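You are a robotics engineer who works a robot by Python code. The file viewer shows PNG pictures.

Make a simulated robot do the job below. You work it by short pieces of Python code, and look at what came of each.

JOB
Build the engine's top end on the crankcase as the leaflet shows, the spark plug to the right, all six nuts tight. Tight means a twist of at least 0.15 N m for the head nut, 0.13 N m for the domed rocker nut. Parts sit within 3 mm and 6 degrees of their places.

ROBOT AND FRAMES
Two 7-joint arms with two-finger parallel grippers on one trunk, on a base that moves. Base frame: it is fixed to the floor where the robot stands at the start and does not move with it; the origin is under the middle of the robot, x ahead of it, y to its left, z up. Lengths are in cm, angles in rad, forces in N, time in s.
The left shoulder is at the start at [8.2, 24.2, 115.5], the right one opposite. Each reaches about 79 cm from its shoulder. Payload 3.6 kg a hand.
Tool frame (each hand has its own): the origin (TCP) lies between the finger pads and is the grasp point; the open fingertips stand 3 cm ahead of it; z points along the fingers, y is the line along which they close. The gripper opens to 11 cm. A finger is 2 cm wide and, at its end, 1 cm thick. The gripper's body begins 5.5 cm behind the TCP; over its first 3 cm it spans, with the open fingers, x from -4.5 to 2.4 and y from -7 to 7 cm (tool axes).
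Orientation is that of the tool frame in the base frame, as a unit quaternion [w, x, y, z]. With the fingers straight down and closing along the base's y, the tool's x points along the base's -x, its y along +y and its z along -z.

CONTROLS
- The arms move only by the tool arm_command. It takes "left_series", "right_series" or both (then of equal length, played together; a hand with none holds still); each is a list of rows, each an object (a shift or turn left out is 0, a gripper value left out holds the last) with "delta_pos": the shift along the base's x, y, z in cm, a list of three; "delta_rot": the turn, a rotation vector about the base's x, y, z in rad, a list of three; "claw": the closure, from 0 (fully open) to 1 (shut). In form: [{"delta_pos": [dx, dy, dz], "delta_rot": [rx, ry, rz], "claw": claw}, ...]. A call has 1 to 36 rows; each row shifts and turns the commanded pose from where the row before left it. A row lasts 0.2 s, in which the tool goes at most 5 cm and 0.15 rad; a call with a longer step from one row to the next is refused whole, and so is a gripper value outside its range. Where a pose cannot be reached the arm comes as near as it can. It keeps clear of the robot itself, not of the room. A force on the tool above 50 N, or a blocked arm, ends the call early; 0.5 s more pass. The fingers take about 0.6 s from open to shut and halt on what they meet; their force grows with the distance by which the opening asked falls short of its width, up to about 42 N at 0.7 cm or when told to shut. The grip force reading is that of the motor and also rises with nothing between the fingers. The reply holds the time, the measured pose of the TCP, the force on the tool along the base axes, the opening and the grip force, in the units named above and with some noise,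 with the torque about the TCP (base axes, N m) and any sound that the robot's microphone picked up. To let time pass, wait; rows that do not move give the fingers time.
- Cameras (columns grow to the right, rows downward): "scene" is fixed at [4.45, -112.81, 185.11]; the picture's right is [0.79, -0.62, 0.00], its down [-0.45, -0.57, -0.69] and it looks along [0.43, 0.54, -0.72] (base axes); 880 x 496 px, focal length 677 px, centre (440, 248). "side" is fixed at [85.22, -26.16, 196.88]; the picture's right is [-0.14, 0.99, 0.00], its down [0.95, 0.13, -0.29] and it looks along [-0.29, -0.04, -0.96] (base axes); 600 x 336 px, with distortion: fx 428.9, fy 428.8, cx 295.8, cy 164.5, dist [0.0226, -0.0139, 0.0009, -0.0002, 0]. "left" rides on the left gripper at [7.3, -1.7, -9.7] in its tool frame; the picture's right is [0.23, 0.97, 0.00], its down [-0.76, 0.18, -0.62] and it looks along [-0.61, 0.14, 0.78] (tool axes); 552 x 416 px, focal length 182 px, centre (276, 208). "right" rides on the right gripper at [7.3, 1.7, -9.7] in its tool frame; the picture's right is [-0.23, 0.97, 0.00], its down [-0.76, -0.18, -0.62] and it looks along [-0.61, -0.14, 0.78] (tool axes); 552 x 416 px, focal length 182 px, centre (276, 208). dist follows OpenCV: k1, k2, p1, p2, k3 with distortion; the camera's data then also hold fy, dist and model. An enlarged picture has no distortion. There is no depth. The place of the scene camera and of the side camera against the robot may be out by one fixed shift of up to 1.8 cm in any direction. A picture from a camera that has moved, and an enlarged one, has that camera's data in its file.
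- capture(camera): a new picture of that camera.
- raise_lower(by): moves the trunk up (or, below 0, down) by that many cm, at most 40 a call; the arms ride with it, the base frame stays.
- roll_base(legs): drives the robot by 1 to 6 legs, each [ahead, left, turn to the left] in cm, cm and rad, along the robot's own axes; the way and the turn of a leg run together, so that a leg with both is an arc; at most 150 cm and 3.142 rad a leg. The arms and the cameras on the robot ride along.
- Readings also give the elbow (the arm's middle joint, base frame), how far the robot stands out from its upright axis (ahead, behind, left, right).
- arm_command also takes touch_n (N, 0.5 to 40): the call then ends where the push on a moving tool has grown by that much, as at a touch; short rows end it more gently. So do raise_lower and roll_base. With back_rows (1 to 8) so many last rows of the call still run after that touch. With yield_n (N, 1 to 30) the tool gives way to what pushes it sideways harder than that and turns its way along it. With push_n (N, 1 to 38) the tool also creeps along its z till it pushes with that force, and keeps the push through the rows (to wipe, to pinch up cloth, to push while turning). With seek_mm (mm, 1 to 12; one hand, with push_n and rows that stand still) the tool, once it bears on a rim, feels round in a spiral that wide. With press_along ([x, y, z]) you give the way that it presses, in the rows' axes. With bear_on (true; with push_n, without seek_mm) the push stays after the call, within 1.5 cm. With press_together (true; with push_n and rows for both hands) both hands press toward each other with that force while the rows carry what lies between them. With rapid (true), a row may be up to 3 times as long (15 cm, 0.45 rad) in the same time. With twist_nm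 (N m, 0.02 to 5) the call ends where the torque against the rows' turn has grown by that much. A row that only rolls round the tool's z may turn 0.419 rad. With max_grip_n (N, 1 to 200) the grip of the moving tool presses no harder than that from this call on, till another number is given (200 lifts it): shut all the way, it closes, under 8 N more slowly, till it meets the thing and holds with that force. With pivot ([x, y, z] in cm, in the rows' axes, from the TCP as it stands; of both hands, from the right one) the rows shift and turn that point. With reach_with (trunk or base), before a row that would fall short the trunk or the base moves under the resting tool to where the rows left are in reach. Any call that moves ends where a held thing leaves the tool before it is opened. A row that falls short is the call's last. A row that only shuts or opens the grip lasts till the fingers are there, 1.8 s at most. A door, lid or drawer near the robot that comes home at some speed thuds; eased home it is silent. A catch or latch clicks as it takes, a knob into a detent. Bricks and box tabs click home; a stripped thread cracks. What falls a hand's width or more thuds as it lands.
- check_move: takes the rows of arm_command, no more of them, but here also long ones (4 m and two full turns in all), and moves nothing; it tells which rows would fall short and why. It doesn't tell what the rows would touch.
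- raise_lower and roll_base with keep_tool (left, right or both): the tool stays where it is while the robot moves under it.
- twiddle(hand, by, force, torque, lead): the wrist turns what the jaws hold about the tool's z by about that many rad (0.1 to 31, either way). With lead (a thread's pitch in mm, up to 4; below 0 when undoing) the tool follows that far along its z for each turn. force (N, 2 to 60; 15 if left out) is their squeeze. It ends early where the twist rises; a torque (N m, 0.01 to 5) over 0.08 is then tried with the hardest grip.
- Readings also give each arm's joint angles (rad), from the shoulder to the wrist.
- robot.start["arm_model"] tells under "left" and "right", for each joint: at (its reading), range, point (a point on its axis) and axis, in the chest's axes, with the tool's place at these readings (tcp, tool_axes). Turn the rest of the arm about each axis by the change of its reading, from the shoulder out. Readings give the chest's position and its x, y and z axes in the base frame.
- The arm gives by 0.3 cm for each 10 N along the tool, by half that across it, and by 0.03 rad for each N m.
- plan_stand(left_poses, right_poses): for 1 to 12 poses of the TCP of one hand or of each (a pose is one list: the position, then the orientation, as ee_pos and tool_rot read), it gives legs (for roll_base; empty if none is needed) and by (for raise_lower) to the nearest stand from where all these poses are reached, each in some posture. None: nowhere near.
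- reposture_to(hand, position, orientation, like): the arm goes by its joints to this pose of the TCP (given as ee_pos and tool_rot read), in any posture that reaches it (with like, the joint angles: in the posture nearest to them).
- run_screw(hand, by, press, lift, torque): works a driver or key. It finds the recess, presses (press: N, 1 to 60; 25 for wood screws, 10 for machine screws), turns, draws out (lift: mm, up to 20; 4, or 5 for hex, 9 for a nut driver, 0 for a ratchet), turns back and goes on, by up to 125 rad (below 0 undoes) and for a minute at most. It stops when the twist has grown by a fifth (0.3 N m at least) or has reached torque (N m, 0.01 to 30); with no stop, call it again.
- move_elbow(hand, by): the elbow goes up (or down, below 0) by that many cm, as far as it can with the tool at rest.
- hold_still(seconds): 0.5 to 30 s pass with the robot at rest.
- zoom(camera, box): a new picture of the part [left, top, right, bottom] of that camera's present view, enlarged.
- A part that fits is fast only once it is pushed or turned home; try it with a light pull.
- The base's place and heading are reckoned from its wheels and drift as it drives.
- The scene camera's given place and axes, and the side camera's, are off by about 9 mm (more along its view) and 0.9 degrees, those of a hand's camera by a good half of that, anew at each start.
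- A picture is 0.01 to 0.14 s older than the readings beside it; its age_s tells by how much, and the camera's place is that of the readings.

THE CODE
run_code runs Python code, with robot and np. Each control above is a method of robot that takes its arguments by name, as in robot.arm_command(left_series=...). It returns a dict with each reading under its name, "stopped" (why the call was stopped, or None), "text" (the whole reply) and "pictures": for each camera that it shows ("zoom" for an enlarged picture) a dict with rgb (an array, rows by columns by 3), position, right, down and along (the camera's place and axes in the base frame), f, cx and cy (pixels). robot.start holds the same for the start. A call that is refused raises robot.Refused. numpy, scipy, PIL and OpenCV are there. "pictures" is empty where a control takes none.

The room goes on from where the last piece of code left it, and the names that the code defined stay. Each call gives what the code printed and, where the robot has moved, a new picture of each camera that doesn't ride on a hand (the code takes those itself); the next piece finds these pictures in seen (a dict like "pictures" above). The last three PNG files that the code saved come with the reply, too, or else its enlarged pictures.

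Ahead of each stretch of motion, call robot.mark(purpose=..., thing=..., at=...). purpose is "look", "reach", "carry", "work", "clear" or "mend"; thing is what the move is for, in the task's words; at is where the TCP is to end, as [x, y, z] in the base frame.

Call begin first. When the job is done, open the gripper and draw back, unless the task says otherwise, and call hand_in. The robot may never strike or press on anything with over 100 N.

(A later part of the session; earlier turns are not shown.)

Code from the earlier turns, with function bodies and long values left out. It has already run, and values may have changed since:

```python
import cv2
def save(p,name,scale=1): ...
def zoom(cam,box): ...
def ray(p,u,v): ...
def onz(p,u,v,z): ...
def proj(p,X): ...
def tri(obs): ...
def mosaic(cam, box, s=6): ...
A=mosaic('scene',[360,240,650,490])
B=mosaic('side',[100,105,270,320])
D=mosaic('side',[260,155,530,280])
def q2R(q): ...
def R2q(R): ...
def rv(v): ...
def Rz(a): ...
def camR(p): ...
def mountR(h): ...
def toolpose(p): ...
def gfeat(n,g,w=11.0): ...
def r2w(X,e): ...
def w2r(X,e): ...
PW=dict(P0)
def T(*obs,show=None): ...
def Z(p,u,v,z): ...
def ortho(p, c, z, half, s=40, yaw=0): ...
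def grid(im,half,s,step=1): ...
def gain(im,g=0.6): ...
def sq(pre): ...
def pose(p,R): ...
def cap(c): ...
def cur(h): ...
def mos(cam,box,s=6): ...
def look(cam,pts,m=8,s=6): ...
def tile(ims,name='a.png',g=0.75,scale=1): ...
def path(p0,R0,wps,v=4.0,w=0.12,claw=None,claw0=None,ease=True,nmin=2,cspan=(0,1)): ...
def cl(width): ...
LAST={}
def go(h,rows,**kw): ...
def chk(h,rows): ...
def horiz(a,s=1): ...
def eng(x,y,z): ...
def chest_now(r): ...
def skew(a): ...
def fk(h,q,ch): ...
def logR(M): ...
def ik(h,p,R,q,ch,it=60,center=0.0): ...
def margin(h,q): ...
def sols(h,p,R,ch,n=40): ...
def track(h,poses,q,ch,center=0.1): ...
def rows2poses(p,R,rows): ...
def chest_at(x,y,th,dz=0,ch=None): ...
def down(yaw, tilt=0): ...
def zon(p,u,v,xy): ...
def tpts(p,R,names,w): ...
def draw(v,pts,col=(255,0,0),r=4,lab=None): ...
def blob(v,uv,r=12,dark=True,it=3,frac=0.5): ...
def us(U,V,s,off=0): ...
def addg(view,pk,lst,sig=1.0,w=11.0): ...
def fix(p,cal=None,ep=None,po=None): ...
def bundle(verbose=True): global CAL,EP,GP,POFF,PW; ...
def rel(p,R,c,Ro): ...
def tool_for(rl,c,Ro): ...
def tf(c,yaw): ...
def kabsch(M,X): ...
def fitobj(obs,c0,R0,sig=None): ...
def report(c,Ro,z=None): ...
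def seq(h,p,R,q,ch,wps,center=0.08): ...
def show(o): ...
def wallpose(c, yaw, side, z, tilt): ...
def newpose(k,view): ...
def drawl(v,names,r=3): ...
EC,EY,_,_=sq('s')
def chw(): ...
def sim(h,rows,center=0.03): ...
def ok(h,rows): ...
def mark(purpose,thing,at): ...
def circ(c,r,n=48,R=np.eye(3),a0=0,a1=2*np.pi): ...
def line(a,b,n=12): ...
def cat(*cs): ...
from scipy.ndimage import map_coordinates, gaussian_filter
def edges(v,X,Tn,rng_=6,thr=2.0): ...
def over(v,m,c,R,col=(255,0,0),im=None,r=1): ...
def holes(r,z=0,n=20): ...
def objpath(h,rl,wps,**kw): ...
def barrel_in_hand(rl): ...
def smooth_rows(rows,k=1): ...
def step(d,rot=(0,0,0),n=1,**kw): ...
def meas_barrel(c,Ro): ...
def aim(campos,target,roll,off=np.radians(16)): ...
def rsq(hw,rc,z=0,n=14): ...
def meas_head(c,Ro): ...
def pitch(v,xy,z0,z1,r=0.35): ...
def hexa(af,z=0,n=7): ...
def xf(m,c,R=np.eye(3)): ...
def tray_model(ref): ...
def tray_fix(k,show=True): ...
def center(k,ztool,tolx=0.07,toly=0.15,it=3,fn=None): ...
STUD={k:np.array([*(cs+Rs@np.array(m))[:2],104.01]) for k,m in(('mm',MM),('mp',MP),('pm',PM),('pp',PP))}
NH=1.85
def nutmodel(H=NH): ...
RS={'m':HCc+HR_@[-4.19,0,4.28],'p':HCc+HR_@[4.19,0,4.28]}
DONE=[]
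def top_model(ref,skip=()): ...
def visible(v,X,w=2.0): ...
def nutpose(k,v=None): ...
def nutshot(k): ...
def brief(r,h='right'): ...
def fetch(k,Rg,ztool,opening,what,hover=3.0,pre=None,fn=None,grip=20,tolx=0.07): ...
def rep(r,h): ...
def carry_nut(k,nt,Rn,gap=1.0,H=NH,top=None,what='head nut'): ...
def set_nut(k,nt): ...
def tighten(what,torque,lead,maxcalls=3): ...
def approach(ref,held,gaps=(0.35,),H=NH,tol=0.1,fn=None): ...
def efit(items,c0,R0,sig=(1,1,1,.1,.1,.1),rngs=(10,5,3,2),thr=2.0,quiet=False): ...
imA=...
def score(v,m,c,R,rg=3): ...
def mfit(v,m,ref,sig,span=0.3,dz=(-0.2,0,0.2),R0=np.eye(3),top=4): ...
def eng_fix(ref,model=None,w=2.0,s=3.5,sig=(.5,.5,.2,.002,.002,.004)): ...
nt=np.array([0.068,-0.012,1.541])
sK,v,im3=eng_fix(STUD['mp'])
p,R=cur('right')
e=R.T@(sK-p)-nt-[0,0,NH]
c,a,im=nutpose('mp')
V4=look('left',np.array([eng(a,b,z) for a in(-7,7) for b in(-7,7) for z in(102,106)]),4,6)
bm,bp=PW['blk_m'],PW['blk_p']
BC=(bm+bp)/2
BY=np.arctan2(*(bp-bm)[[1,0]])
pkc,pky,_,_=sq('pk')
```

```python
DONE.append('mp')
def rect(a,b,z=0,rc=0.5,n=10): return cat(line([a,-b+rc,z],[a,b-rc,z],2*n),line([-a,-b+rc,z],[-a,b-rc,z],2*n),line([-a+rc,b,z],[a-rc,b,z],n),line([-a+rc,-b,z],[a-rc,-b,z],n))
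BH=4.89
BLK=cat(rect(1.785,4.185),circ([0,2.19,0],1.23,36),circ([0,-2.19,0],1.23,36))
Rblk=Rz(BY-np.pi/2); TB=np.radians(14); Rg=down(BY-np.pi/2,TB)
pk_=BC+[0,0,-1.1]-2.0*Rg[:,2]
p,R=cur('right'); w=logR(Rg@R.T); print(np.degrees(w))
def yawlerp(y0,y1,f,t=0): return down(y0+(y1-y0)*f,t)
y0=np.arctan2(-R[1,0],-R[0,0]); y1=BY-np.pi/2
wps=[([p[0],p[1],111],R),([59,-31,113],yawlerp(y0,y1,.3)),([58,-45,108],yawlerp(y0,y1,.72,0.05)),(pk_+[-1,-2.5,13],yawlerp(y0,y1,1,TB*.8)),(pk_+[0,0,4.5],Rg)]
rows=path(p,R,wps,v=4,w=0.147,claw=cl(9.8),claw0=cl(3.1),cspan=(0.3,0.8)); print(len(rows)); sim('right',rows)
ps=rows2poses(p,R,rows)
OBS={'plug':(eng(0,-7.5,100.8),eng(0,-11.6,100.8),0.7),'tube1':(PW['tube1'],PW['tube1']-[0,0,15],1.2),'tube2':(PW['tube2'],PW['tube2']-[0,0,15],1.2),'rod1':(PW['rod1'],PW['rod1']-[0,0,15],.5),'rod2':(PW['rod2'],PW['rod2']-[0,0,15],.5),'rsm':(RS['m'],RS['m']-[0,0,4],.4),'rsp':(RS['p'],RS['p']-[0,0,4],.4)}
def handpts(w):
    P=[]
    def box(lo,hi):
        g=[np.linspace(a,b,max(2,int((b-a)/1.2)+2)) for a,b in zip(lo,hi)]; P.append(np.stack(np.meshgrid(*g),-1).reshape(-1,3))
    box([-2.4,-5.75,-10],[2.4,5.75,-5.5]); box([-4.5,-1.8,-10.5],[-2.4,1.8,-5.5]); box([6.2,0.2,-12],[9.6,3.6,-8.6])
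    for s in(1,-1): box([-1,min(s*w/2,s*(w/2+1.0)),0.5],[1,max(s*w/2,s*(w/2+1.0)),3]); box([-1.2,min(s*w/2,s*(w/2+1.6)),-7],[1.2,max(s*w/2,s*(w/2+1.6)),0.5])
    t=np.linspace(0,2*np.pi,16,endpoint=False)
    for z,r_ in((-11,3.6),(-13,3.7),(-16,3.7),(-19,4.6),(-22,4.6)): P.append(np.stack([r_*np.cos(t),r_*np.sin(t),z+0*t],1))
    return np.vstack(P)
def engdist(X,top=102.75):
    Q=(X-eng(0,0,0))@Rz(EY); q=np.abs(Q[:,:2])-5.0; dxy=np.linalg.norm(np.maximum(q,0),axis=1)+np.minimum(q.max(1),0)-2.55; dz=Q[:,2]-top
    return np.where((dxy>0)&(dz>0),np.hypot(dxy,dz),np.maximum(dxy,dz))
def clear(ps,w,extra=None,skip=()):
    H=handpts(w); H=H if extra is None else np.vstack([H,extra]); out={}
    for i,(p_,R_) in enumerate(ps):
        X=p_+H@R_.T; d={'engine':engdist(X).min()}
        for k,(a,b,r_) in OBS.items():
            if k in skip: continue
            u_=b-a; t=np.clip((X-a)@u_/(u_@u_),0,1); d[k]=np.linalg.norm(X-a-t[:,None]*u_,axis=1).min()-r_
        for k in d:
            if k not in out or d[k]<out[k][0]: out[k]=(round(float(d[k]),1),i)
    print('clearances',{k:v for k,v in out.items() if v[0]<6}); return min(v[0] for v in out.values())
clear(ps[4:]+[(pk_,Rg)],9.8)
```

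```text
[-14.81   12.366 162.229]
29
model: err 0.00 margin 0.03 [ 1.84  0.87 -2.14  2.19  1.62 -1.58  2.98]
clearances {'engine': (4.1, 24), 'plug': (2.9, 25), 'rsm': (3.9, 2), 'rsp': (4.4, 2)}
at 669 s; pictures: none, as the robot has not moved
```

```python
for TB_ in(np.radians(14),np.radians(12)):
    Rg2=down(BY+np.pi/2,TB_); pk2=BC+[0,0,-1.1]-2.0*Rg2[:,2]
    clear([(pk2+[0,0,z],Rg2) for z in(0,2,4,6,9,12,15)],9.8)
    print('cam',pk2+Rg2@[7.9,1.9,-10.3])
ch=chw(); qR=LAST['right_joint angles']
for q,el in sols('right',pk_,Rg,ch,30): print('A',q.round(2),el.round(0))
Rpl=down(EY,TB); ppl=np.array([*pkc[:2],85.9-1.1])-2.0*Rpl[:,2]
for q,el in sols('right',ppl,Rpl,ch,30): print('P',q.round(2),el.round(0))
print(ok('right',rows+step([0,0,-4.5],n=2)))
```

```text
clearances {'tube1': (1.1, 0), 'tube2': (4.4, 2)}
cam [ 68.923 -56.694  87.948]
clearances {'tube1': (1.5, 0), 'tube2': (4.8, 1)}
cam [ 68.687 -56.427  88.313]
A [ 1.68  0.85 -2.1   2.11 -2.56  1.55 -1.08] [ 58. -69. 112.]
A [ 0.25 -0.29  0.12  2.11  1.59  2.53  2.85] [ 34. -44.  86.]
A [ 0.25 -0.31  0.13  2.11  0.43 -2.51  1.7 ] [ 34. -43.  86.]
A [ 1.27  0.93 -1.61  2.11  1.52 -1.86  2.95] [ 55. -71. 106.]
A [-1.11  2.55  0.56  2.11 -2.3   1.11 -0.73] [ 61. -63. 120.]
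P [ 1.88  0.09 -2.03  2.04 -2.29  1.53 -1.22] [ 61. -46. 118.]
P [ 1.81  0.12 -1.97  2.04  1.75 -1.63  2.83] [ 62. -47. 116.]
P [ 1.1   0.18 -1.34  2.04  2.77  2.7  -2.34] [ 56. -50.  97.]
True
at 669 s; pictures: scene, side
```

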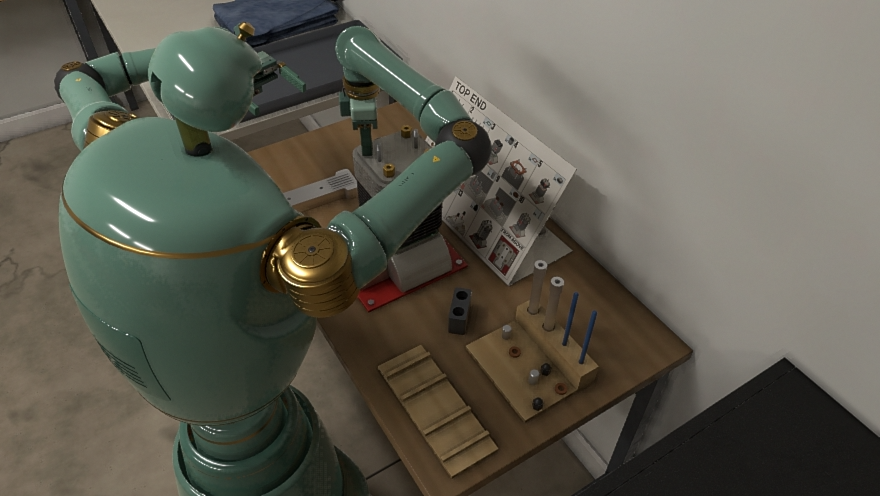

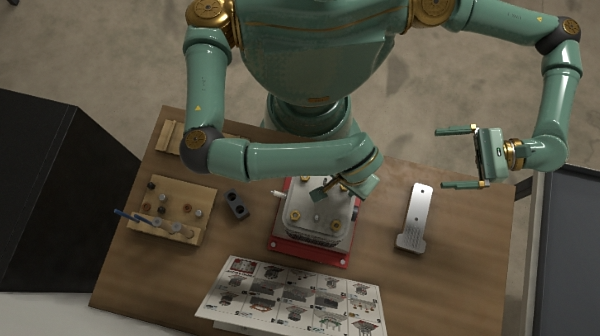

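```python
place_wps=[(pk_+[0,0,6],Rg),([55,-42,92],down(-0.5,TB)),([51,-32,92.5],down(-0.2,TB)),(ppl+[-0.3,-1,4.5],Rpl),(ppl+[0,0,1.8],Rpl)]
rws=path(p,R,wps+[(pk_,Rg)],v=8,w=0.3,ease=False)+path(pk_,Rg,place_wps+[(ppl,Rpl)],v=5,w=0.3,ease=False)
print(len(rws),ok('right',rws))
clear(rows2poses(pk_,Rg,path(pk_,Rg,place_wps+[(ppl,Rpl)],v=2)),8.4)
if ok('right',rows):
    mark('reach','tappet block',pk_); r=go('right',rows,max_grip_n=200); print(LAST['right_joint angles'],LAST['right_elbow'])
    p,R=cur('right'); V3=look('right',BC+BLK[0]@Rblk.T,16,4.5)
    c,Ro=mfit(V3,BLK,BC,[.5,.5,.2,.002,.002,.02],R0=Rblk); tile([over(V3,BLK,c,Ro)],g=0.5)
```

```text
23 True
clearances {'engine': (1.1, 22), 'plug': (3.0, 0), 'rsm': (5.4, 19)}
t 674.8 stop: None | [63.31, -47.23, 84.26] F [-0.3, 0.0, 0.8] M [0.04, 0.0, 0.02] w 9.77 0.1
[1.927, 0.848, -2.238, 2.187, 1.62, -1.492, 2.955] [58.19, -68.89, 117.2]
mfit score 0.84 offset [ 0.077 -0.114 -0.027] [-0.041 -0.039 -0.202]
a.png offsets [0] (396, 607, 3)
at 675 s; pictures: scene, side, a.png
```

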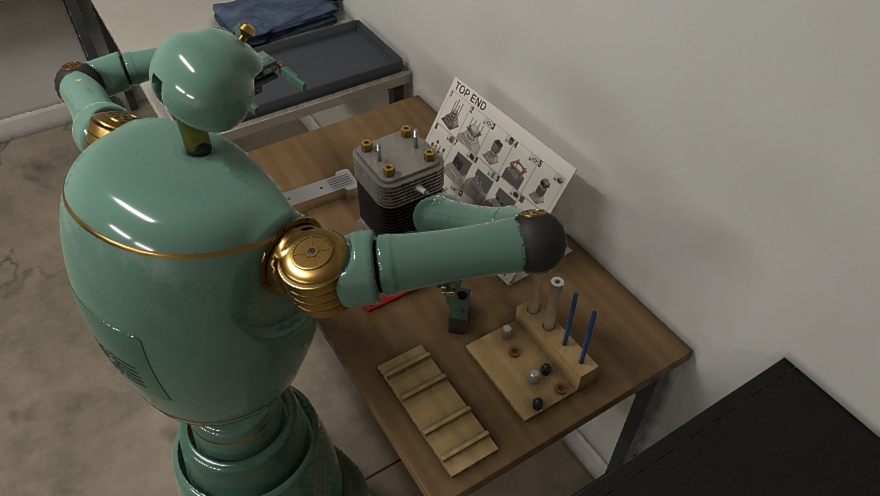

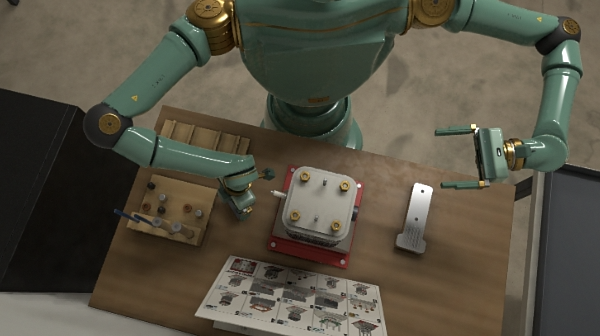

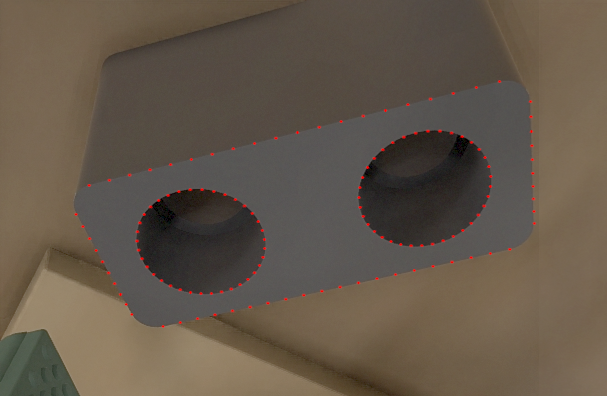

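```python
Rg=Ro@down(0,TB); pk_=c+[0,0,-1.1]-2.0*Rg[:,2]
r=go('right',path(p,R,[(pk_+[0,0,2],Rg),(pk_,Rg)],v=1.6)+[{'claw':1.0}],max_grip_n=30)
p,R=cur('right'); V3=look('right',c+BLK[0]@Ro.T,16,4.5)
BLKv=lambda v,c,Ro,m=BLK,w=8.3:(lambda k:(m[0][k],m[1][k]))(visible2(v,c+m[0]@Ro.T,w))
def visible2(v,X,w):
    p,R=cur('right'); o=R.T@(fix(v)['position']-p); Q=(X-p)@R; keep=np.ones(len(X),bool)
    for lo,hi in[([-4.5,-5.8,-14],[2.45,5.8,-5.4]),([-1.15,w/2-0.12,-5.5],[1.15,w/2+1.6,3.1]),([-1.15,-w/2-1.6,-5.5],[1.15,-w/2+0.12,3.1])]:
        d=Q-o; t1=(np.array(lo)-o)/d; t2=(np.array(hi)-o)/d; a=np.minimum(t1,t2).max(1); b=np.maximum(t1,t2).min(1); keep&=~((a<b)&(a<1)&(b>0))
    return keep
c,Ro=mfit(V3,BLKv(V3,c,Ro),c,[.5,.5,.2,.003,.003,.02],R0=Ro); rlk=rel(p,R,c,Ro); print(rlk[0])
pT,RT=tool_for(rlk,np.array([*pkc[:2],81.76+1.0+BH]),Rz(EY))
rows=path(p,R,[(p+[0,0,6],R),([55,-42,92],down(-0.5,TB)),([51,-32,92.5],down(-0.2,TB)),(pT+[-0.3,-1,2.7],RT),(pT,RT)],v=3.2)
if LAST['right_gripper_width']>8 and ok('right',rows):
    mark('carry','tappet block',pT-[0,0,1.75]); r=go('right',rows); print(LAST['right_joint angles'],LAST['right_elbow'])
    p,R=cur('right'); c=p+R@rlk[0]; Ro=R@rlk[1]
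    POCK=rect(1.85,4.245,rc=0.1); POCKO=rect(2.45,4.85,rc=0.2)
    V3=look('right',np.vstack([c+BLK[0]@Ro.T,pkc+POCKO[0]@Rz(EY).T]),22,4.5); V4=look('left',np.vstack([c+BLK[0]@Ro.T,pkc+POCKO[0]@Rz(EY).T]),8,6)
    BB=cat(BLK,rect(1.785,4.185,-BH))
    tile([over(V3,BB,c,Ro,(0,255,255),over(V3,cat(POCK,POCKO),pkc,Rz(EY))),over(V4,BB,c,Ro,(0,255,255),over(V4,cat(POCK,POCKO),pkc,Rz(EY)))],g=0.6,scale=1.3)
```

```text
t 677.2 stop: None | [63.09, -47.15, 79.79] F [-3.0, -0.9, 0.6] M [0.05, -0.17, -0.06] w 8.39 25.6
mfit score 0.94 offset [-0.063  0.077 -0.023] [-0.055 -0.046  0.473]
[-0.337  0.004  0.96 ]
t 680.8 stop: None | [53.6, -23.5, 88.5] F [0.6, 0.4, -6.4] M [0.02, 0.02, 0.0] w 8.39 25.3
[2.087, 0.005, -2.138, 2.058, 1.794, -1.292, 2.766] [59.69, -43.67, 124.14]
a.png offsets [  0 765] (702, 1041, 3)
at 681 s; pictures: scene, side, a.png
```

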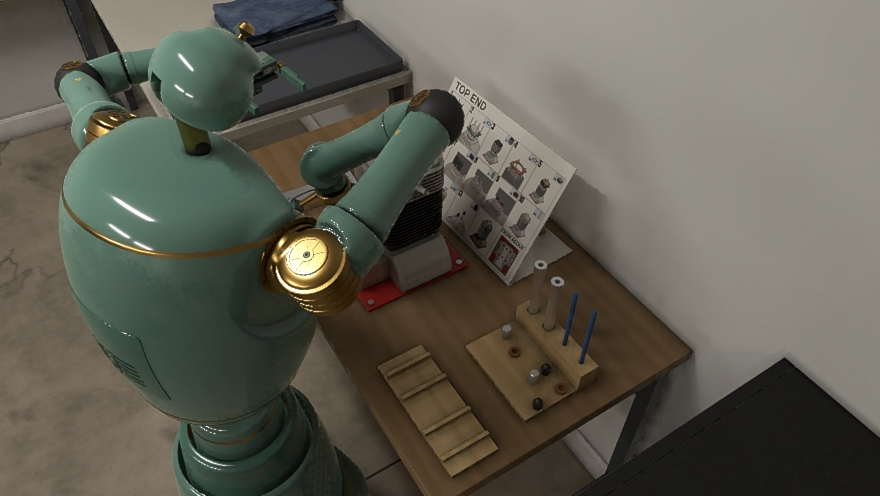

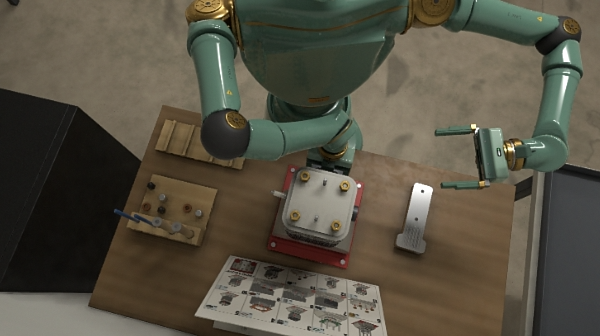

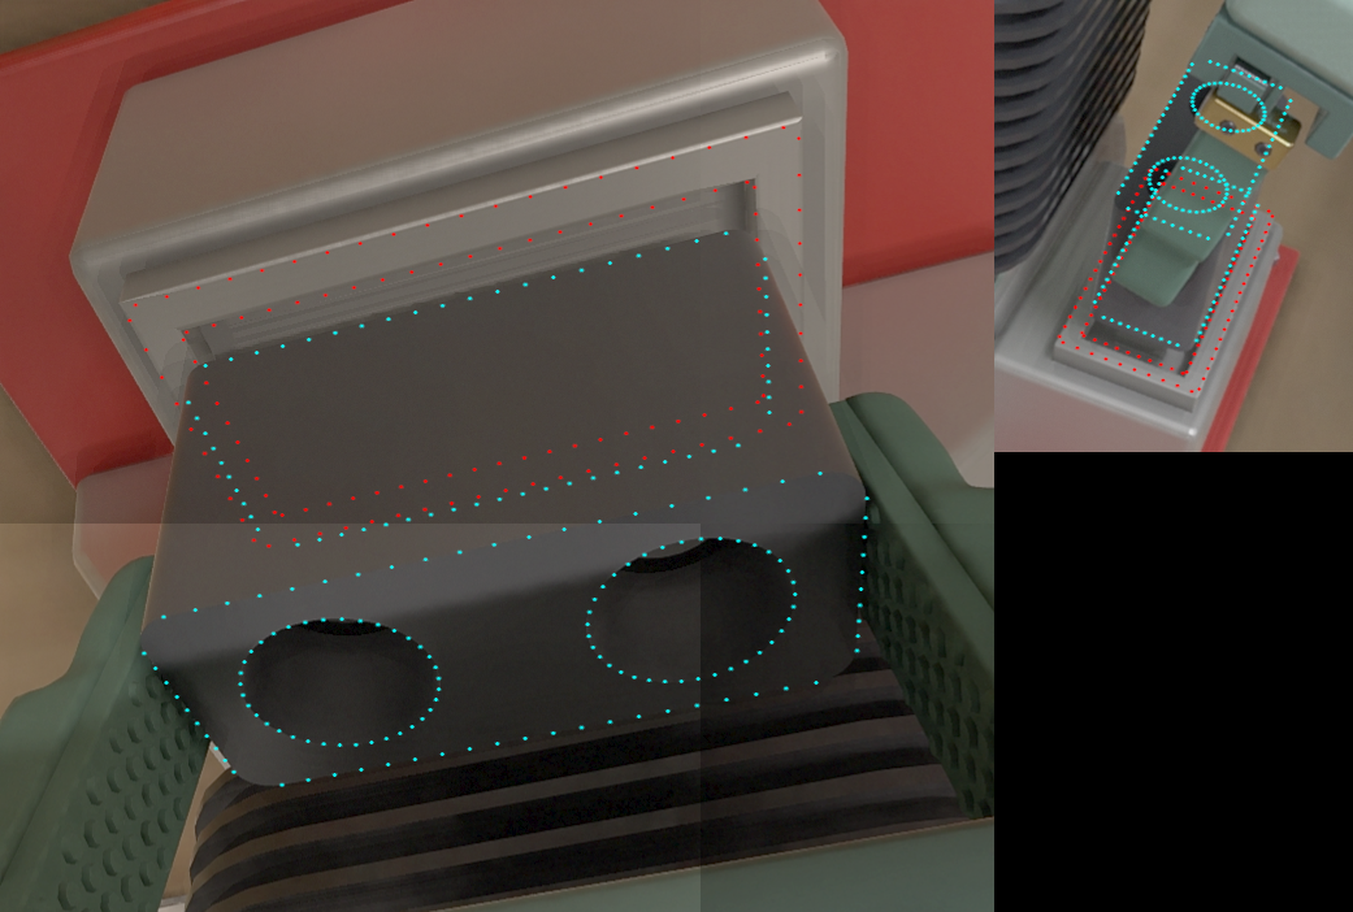

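```python
PKM=cat(line([-1.85,-4.1,0],[-1.85,4.1,0],24),line([-2.44,-4.7,0],[-2.44,4.7,0],24),*[line([-2.35,s*4.83,0],[-0.6,s*4.83,0],10) for s in(1,-1)],*[line([-1.8,s*4.245,0],[-1.4,s*4.245,0],4) for s in(1,-1)])
def pocket_fix():
    v=look('right',np.vstack([pkc+POCKO[0]@Rz(EY).T]),14,6)
    c,Ro=mfit(v,PKM,pkc,[.5,.5,.3,.001,.001,.005],R0=Rz(EY),dz=(-.2,-.1,0,.1,.2)); p,R=cur('right')
    cb=p+R@rlk[0]; Rb_=R@rlk[1]; bot=cb+Rb_@[0,0,-BH]; rot=logR(Ro@Rb_.T)
    print(' pocket - block bottom (engine axes)',Rz(-EY)@(c-bot),'rot',np.degrees(Rz(-EY)@rot)); return c,bot,rot,over(v,BB,cb,Rb_,(0,255,255),over(v,PKM,c,Ro))
c,bot,rot,im=pocket_fix(); p,R=cur('right')
d=c+[0,0,0.3]-bot-np.cross(rot,bot-p)
r=go('right',step(d,rot,2)+[{}])
c,bot,rot,im=pocket_fix(); tile([im],g=0.6)
```

```text
mfit score 0.75 offset [-0.173  0.047  0.155] [ 0.003 -0.001 -0.161]
 pocket - block bottom (engine axes) [-0.128  0.085 -0.888] rot [-0.109 -0.288  0.246]
t 681.6 stop: None | [53.53, -23.32, 88.02] F [0.4, -1.0, -7.1] M [0.02, 0.06, -0.03] w 8.39 25.2
mfit score 0.84 offset [-0.05   0.111  0.196] [ 0.001 -0.001 -0.055]
 pocket - block bottom (engine axes) [ 0.065  0.026 -0.279] rot [ 0.298  0.06  -0.218]
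a.png offsets [0] (588, 870, 3)
at 682 s; pictures: scene, side, a.png
```

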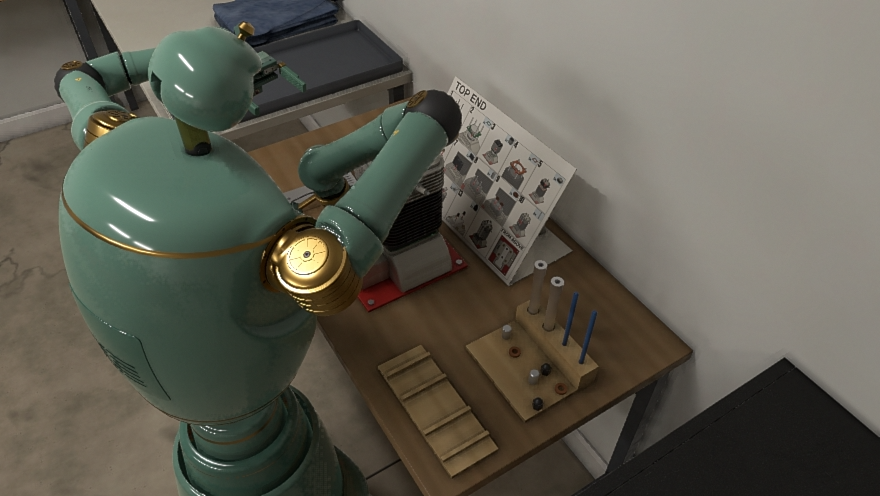

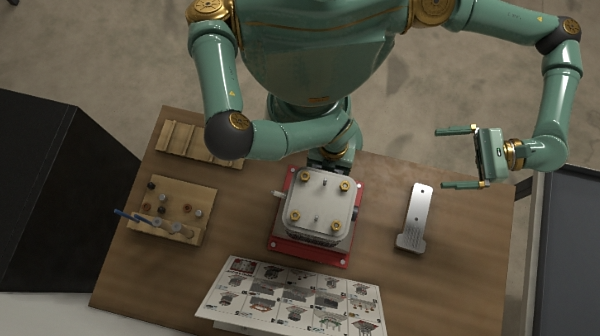

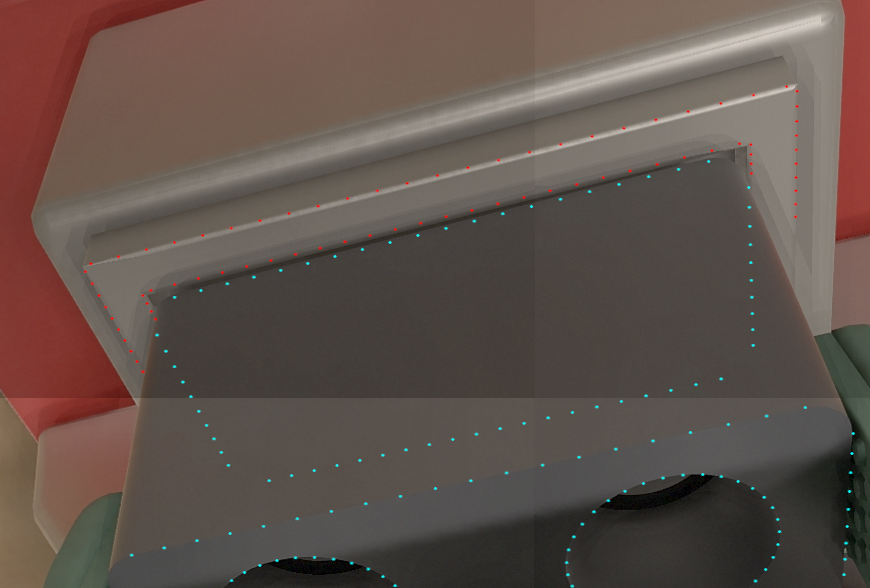

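```python
r=go('right',step(Rz(EY)@[0.07,0.02,-0.1])+step([0,0,-1.3],n=9),touch_n=6)
c,bot,rot,im=pocket_fix(); tile([im],g=0.6,scale=0.8)
```

```text
t 683.3 stop: stopped in row 6 (right hand): the force on the tool changed by as much as was asked; the commanded pose now lies on the row's line, as far along as the tool got | [53.42, -23.44, 87.6] F [0.0, -0.2, -5.0] M [0.07, 0.1, 0.0] w 8.39 25.0
mfit score 0.66 offset [-0.012  0.025  0.044] [ 0.001  0.    -0.057]
 pocket - block bottom (engine axes) [ 0.05   0.049 -0.047] rot [ 0.051 -0.092 -0.21 ]
a.png offsets [0] (594, 888, 3)
at 683 s; pictures: scene, side, a.png
```

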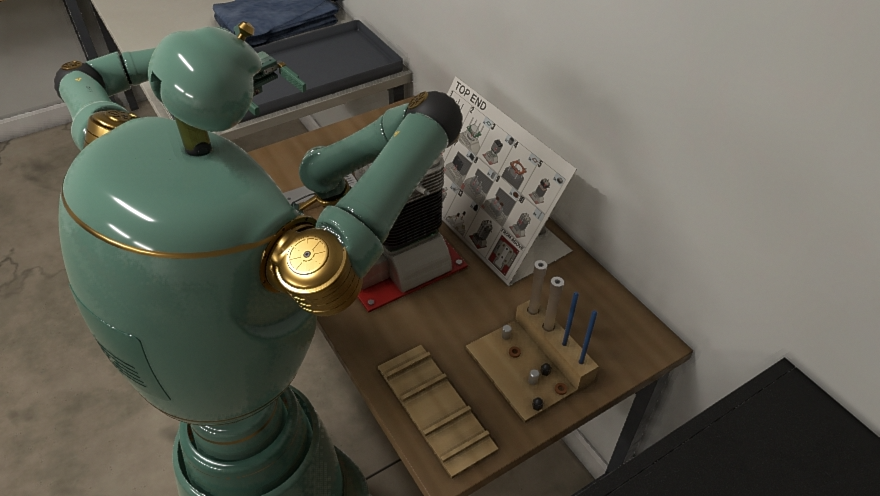

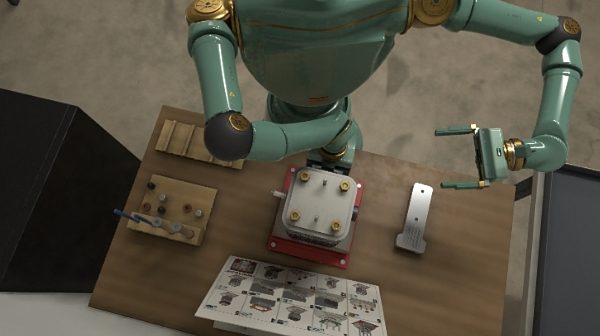

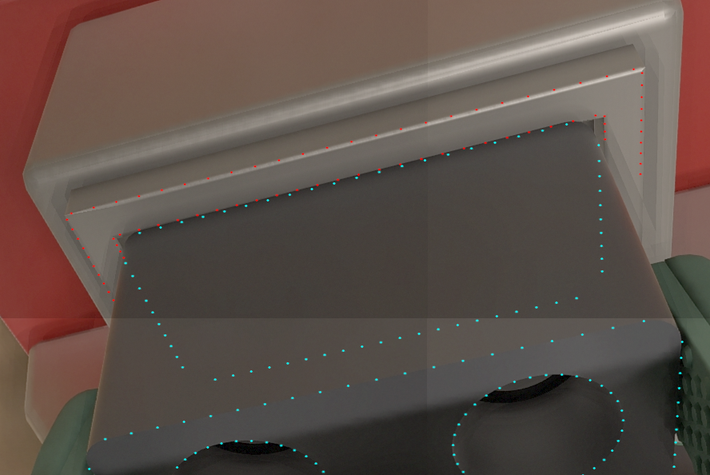

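```python
r=go('right',step(Rz(EY)@[0.13,0.05,0.0],[0,0,np.radians(-0.1)],2)+step([0,0,-1.3],n=9),touch_n=7)
c,bot,rot,im=pocket_fix(); tile([im],g=0.6,scale=0.8)
```

```text
t 684.9 stop: stopped in row 6 (right hand): the force on the tool changed by as much as was asked; the commanded pose now lies on the row's line, as far along as the tool got | [53.52, -23.44, 87.46] F [0.1, 0.2, -5.6] M [0.08, -0.01, 0.04] w 8.39 25.2
mfit score 0.76 offset [-0.081  0.032  0.186] [ 0.003 -0.001 -0.177]
 pocket - block bottom (engine axes) [-0.117 -0.136  0.106] rot [-0.417  0.031 -0.261]
a.png offsets [0] (594, 888, 3)
at 685 s; pictures: scene, side, a.png
```

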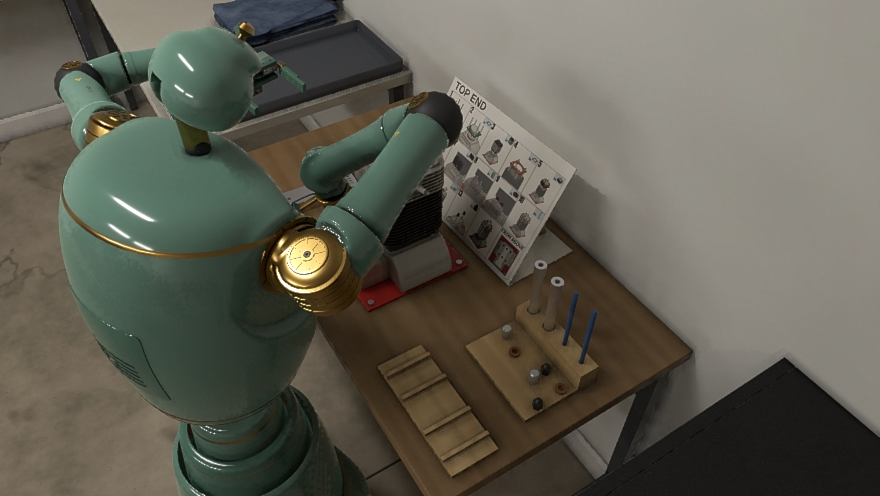

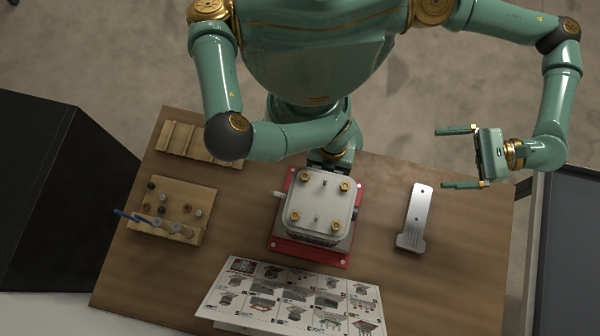

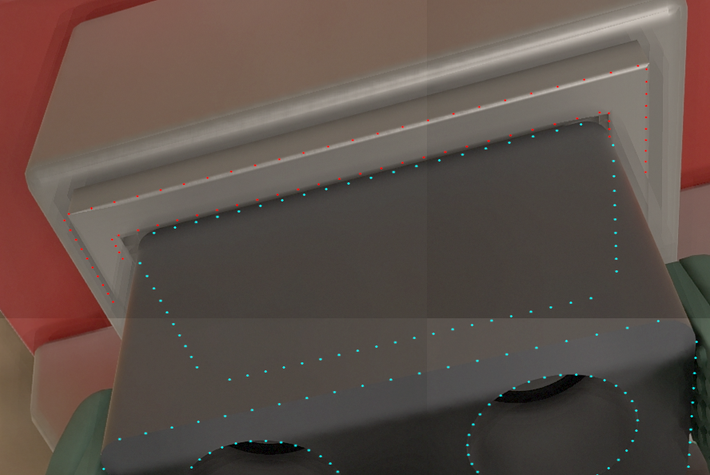

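```python
r=go('right',step(Rz(EY)@[-0.03,-0.1,0.03]))
r=go('right',[{}]*3,push_n=9,seek_mm=2,press_along=[0,0,-1]); print(LAST['right_elbow'])
c,bot,rot,im=pocket_fix(); tile([im],g=0.6,scale=0.8)
```

```text
t 685.4 stop: None | [53.62, -23.49, 87.47] F [0.4, 0.7, -5.9] M [0.03, -0.01, -0.02] w 8.39 25.9
t 692.2 stop: stopped in row 3 (right hand): it sank and bears again, or is held from two sides; the commanded pose is now the measured one | [53.59, -23.39, 86.88] F [-0.7, -0.6, -5.5] M [0.02, 0.04, 0.0] w 8.39 25.3
   > the right tool went since the first touch: [0.17, 0.11, 0.05]
[59.83, -42.69, 123.05]
mfit score 0.78 offset [0.026 0.053 0.076] [ 0.001  0.001 -0.048]
 pocket - block bottom (engine axes) [-0.093 -0.036  0.769] rot [ 0.401 -0.407 -0.02 ]
a.png offsets [0] (606, 918, 3)
at 692 s; pictures: scene, side, a.png
```

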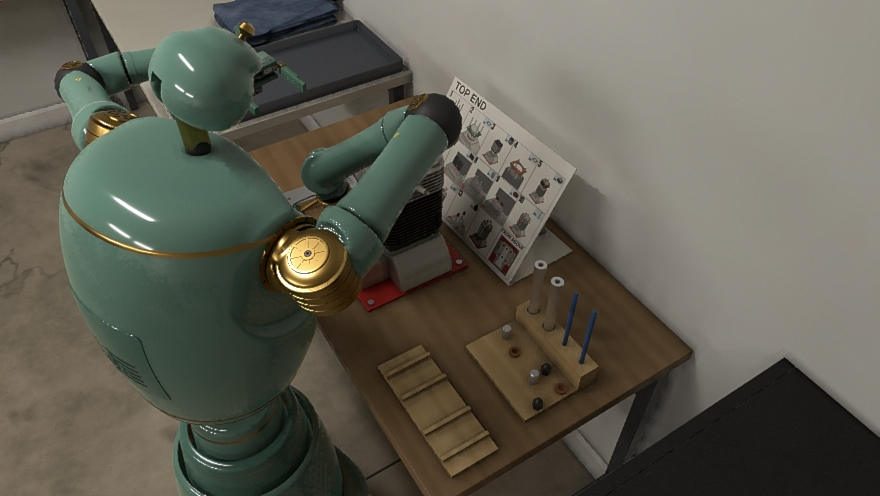

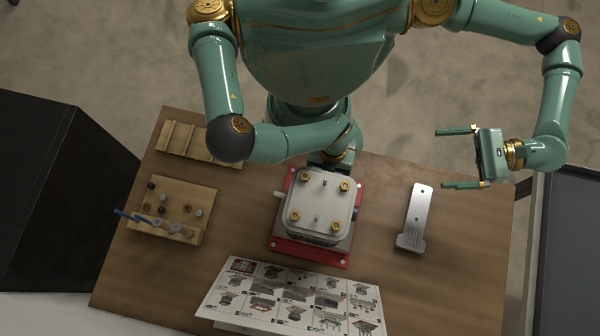

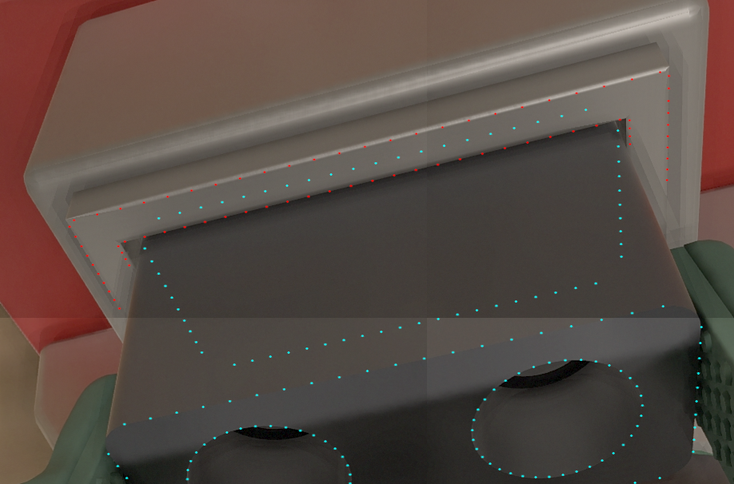

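```python
p,R=cur('right'); mark('clear','tappet block',p+[0,0,4])
r=go('right',step([0,0,-0.15])+[{'claw':cl(9.6)}]+path(p,R,[(p+[-0.3,0,4.2],R)],v=2.2),max_grip_n=200)
BT=np.array([*pkc[:2],85.95]); V3=look('right',np.vstack([BT+BLK[0]@Rz(EY).T,pkc+POCKO[0]@Rz(EY).T]),14,5)
c1,R1_=mfit(V3,PKM,pkc,[.5,.5,.3,.001,.001,.005],R0=Rz(EY),dz=(-.2,-.1,0,.1,.2)); c2,R2_=mfit(V3,BLK,BT+c1-pkc,[.5,.5,.3,.003,.003,.01],R0=Rz(EY),dz=(-.2,-.1,0,.1,.2))
print('block top rel pocket rim',Rz(-EY)@(c2-c1)); BT=pkc+c2-c1; BR=R2_
V2=look('side',BT+BLK[0]@Rz(EY).T,10); V4=look('left',np.vstack([BT+BLK[0]@Rz(EY).T,pkc+POCKO[0]@Rz(EY).T]),6,6)
sh=cat(*[circ([0,s*2.19,-1.88],r_,30) for s in(1,-1) for r_ in(1.23,0.95)])
tile([over(V3,sh,c2,R2_,(0,255,255),over(V3,BLK,c2,R2_,im=over(V3,PKM,c1,R1_))),V4],g=0.5)
```

```text
t 694.1 stop: None | [53.38, -23.2, 90.84] F [0.7, 0.7, 0.1] M [0.0, -0.01, 0.02] w 9.57 0.1
mfit score 0.73 offset [-0.128  0.164  0.122] [ 0.003 -0.001 -0.193]
mfit score 0.77 offset [ 0.136  0.011 -0.151] [ 0.012 -0.099 -0.207]
block top rel pocket rim [0.134 0.026 4.043]
a.png offsets [  0 675] (580, 915, 3)
at 694 s; pictures: scene, side, a.png
```

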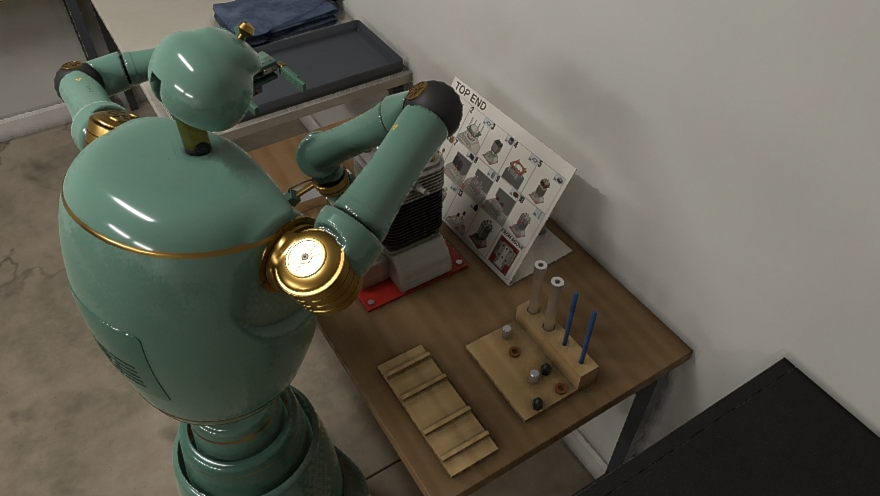

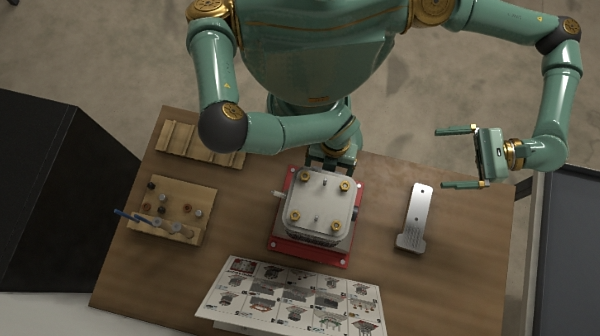

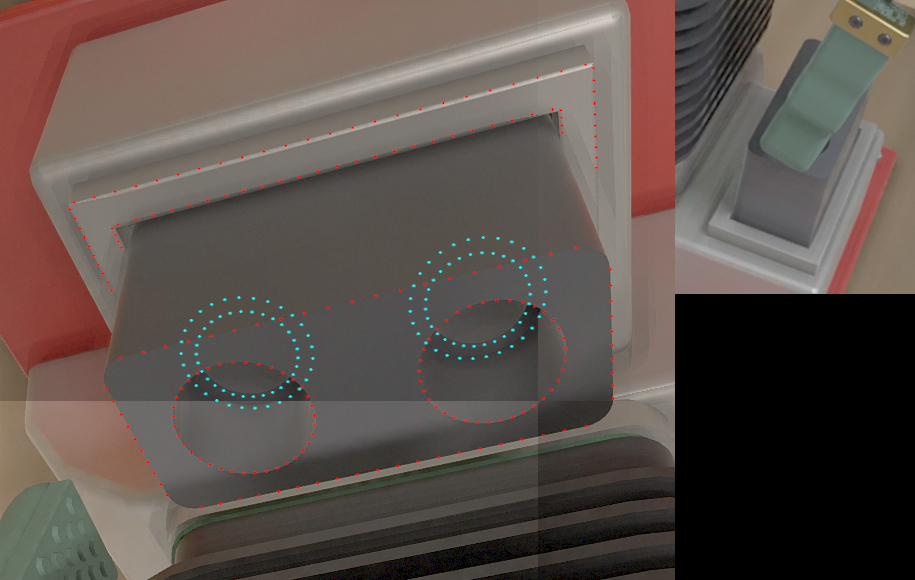

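```python
import inspect
ims=[cap(c) for c in ['scene','side','left','right']]
tile(ims[:2],'a.png'); tile(ims[2:],'b.png',scale=1.7)
print(cur('right'),cur('left'))
```

```text
a.png offsets [  0 880] (496, 1480, 3)
b.png offsets [  0 552] (416, 1104, 3)
(array([ 53.219, -23.149,  90.772]), array([[-0.965,  0.109,  0.237],
       [ 0.105,  0.994, -0.032],
       [-0.239, -0.006, -0.971]])) (array([ 52.575,   2.642, 107.996]), array([[ 0.018, -0.99 ,  0.142],
       [-0.141, -0.143, -0.98 ],
       [ 0.99 , -0.002, -0.142]]))
at 694 s; pictures: a.png, b.png
```

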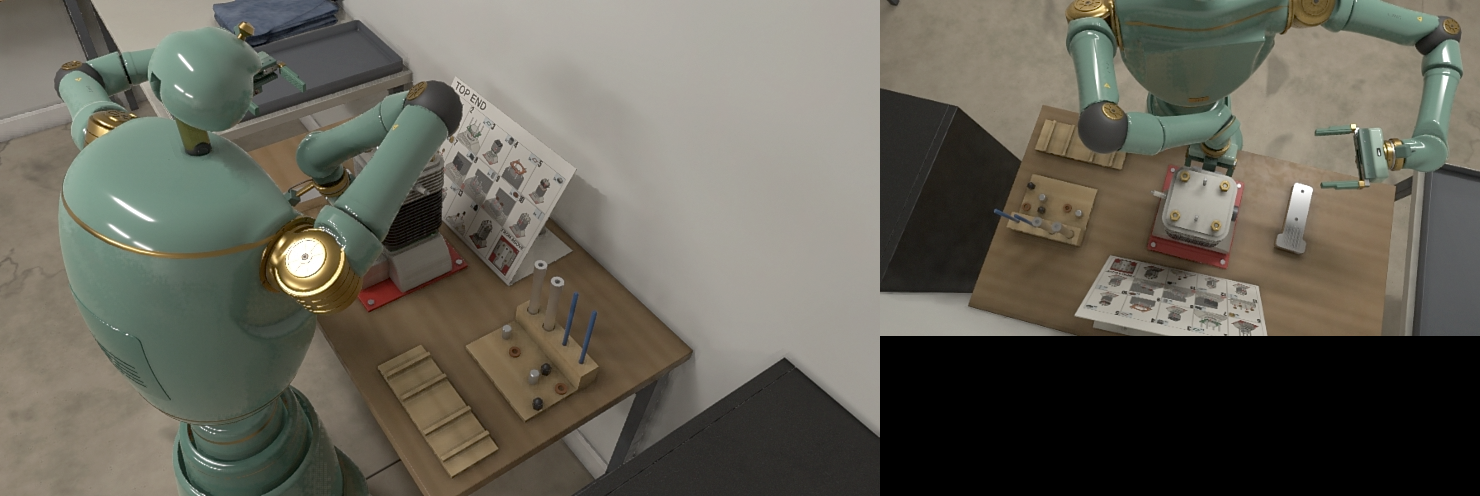

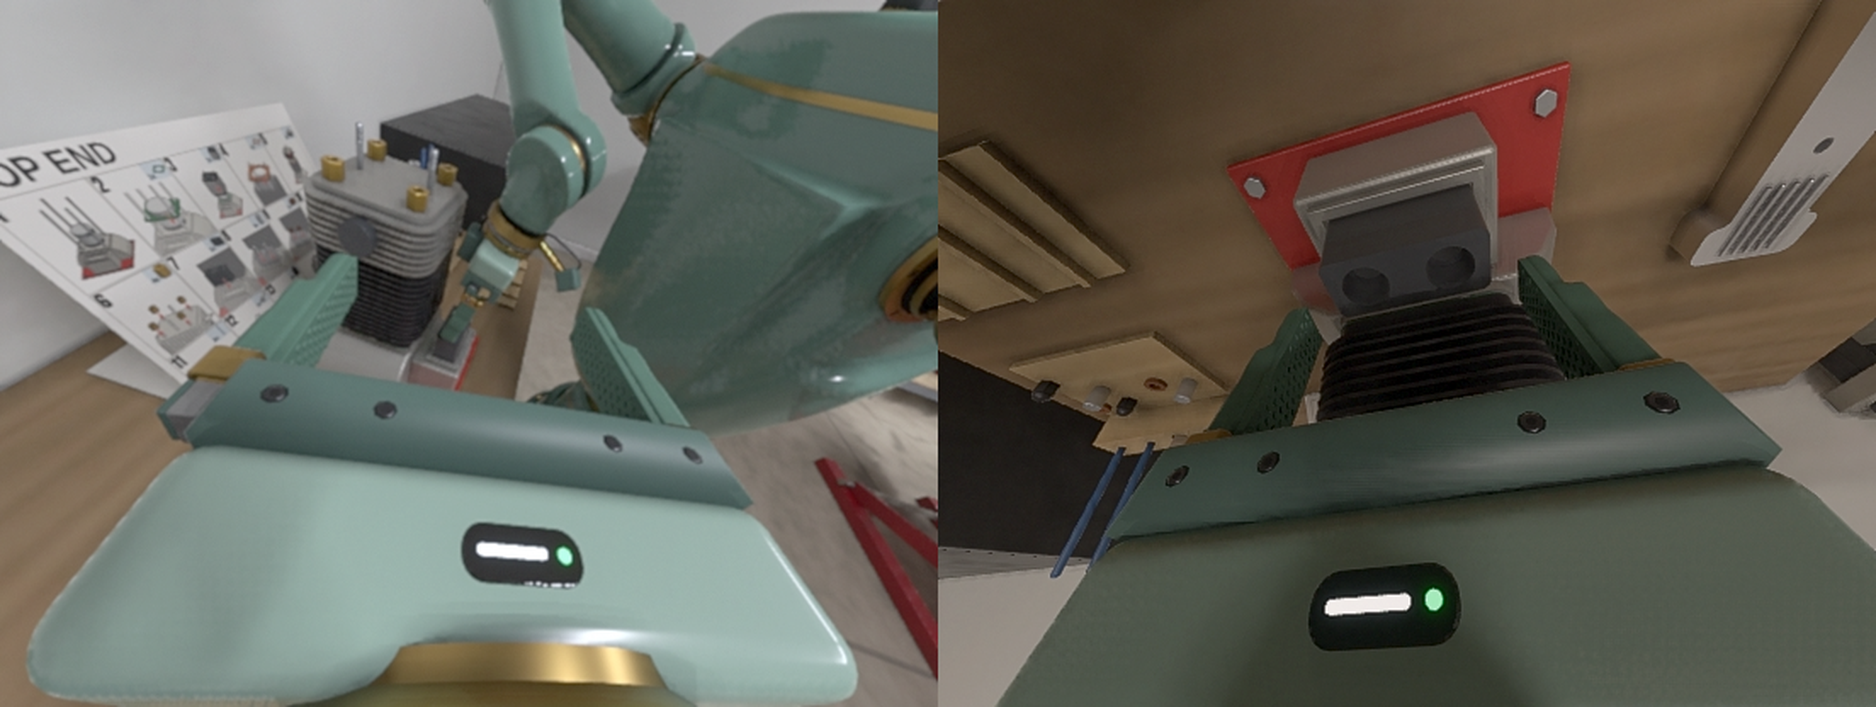

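```python
v=mos('side',[200,250,390,336],8); save(gain(v['rgb'][::-1,::-1].copy(),0.9),'a.png')
v=mos('right',[200,90,350,200],8); save(gain(v['rgb'],0.55),'b.png')
v=mos('scene',[460,250,610,430],6); save(gain(v['rgb'],0.75),'c.png')
import os; print(os.listdir('.'))
```

```text
['now.json', '.link', 'leaflet.png', '.new', 'a.png', '.mark', 'c.png', '.shown', 'printed.txt', 'pics', 'b.png']
at 694 s; pictures: a.png, b.png, c.png
```

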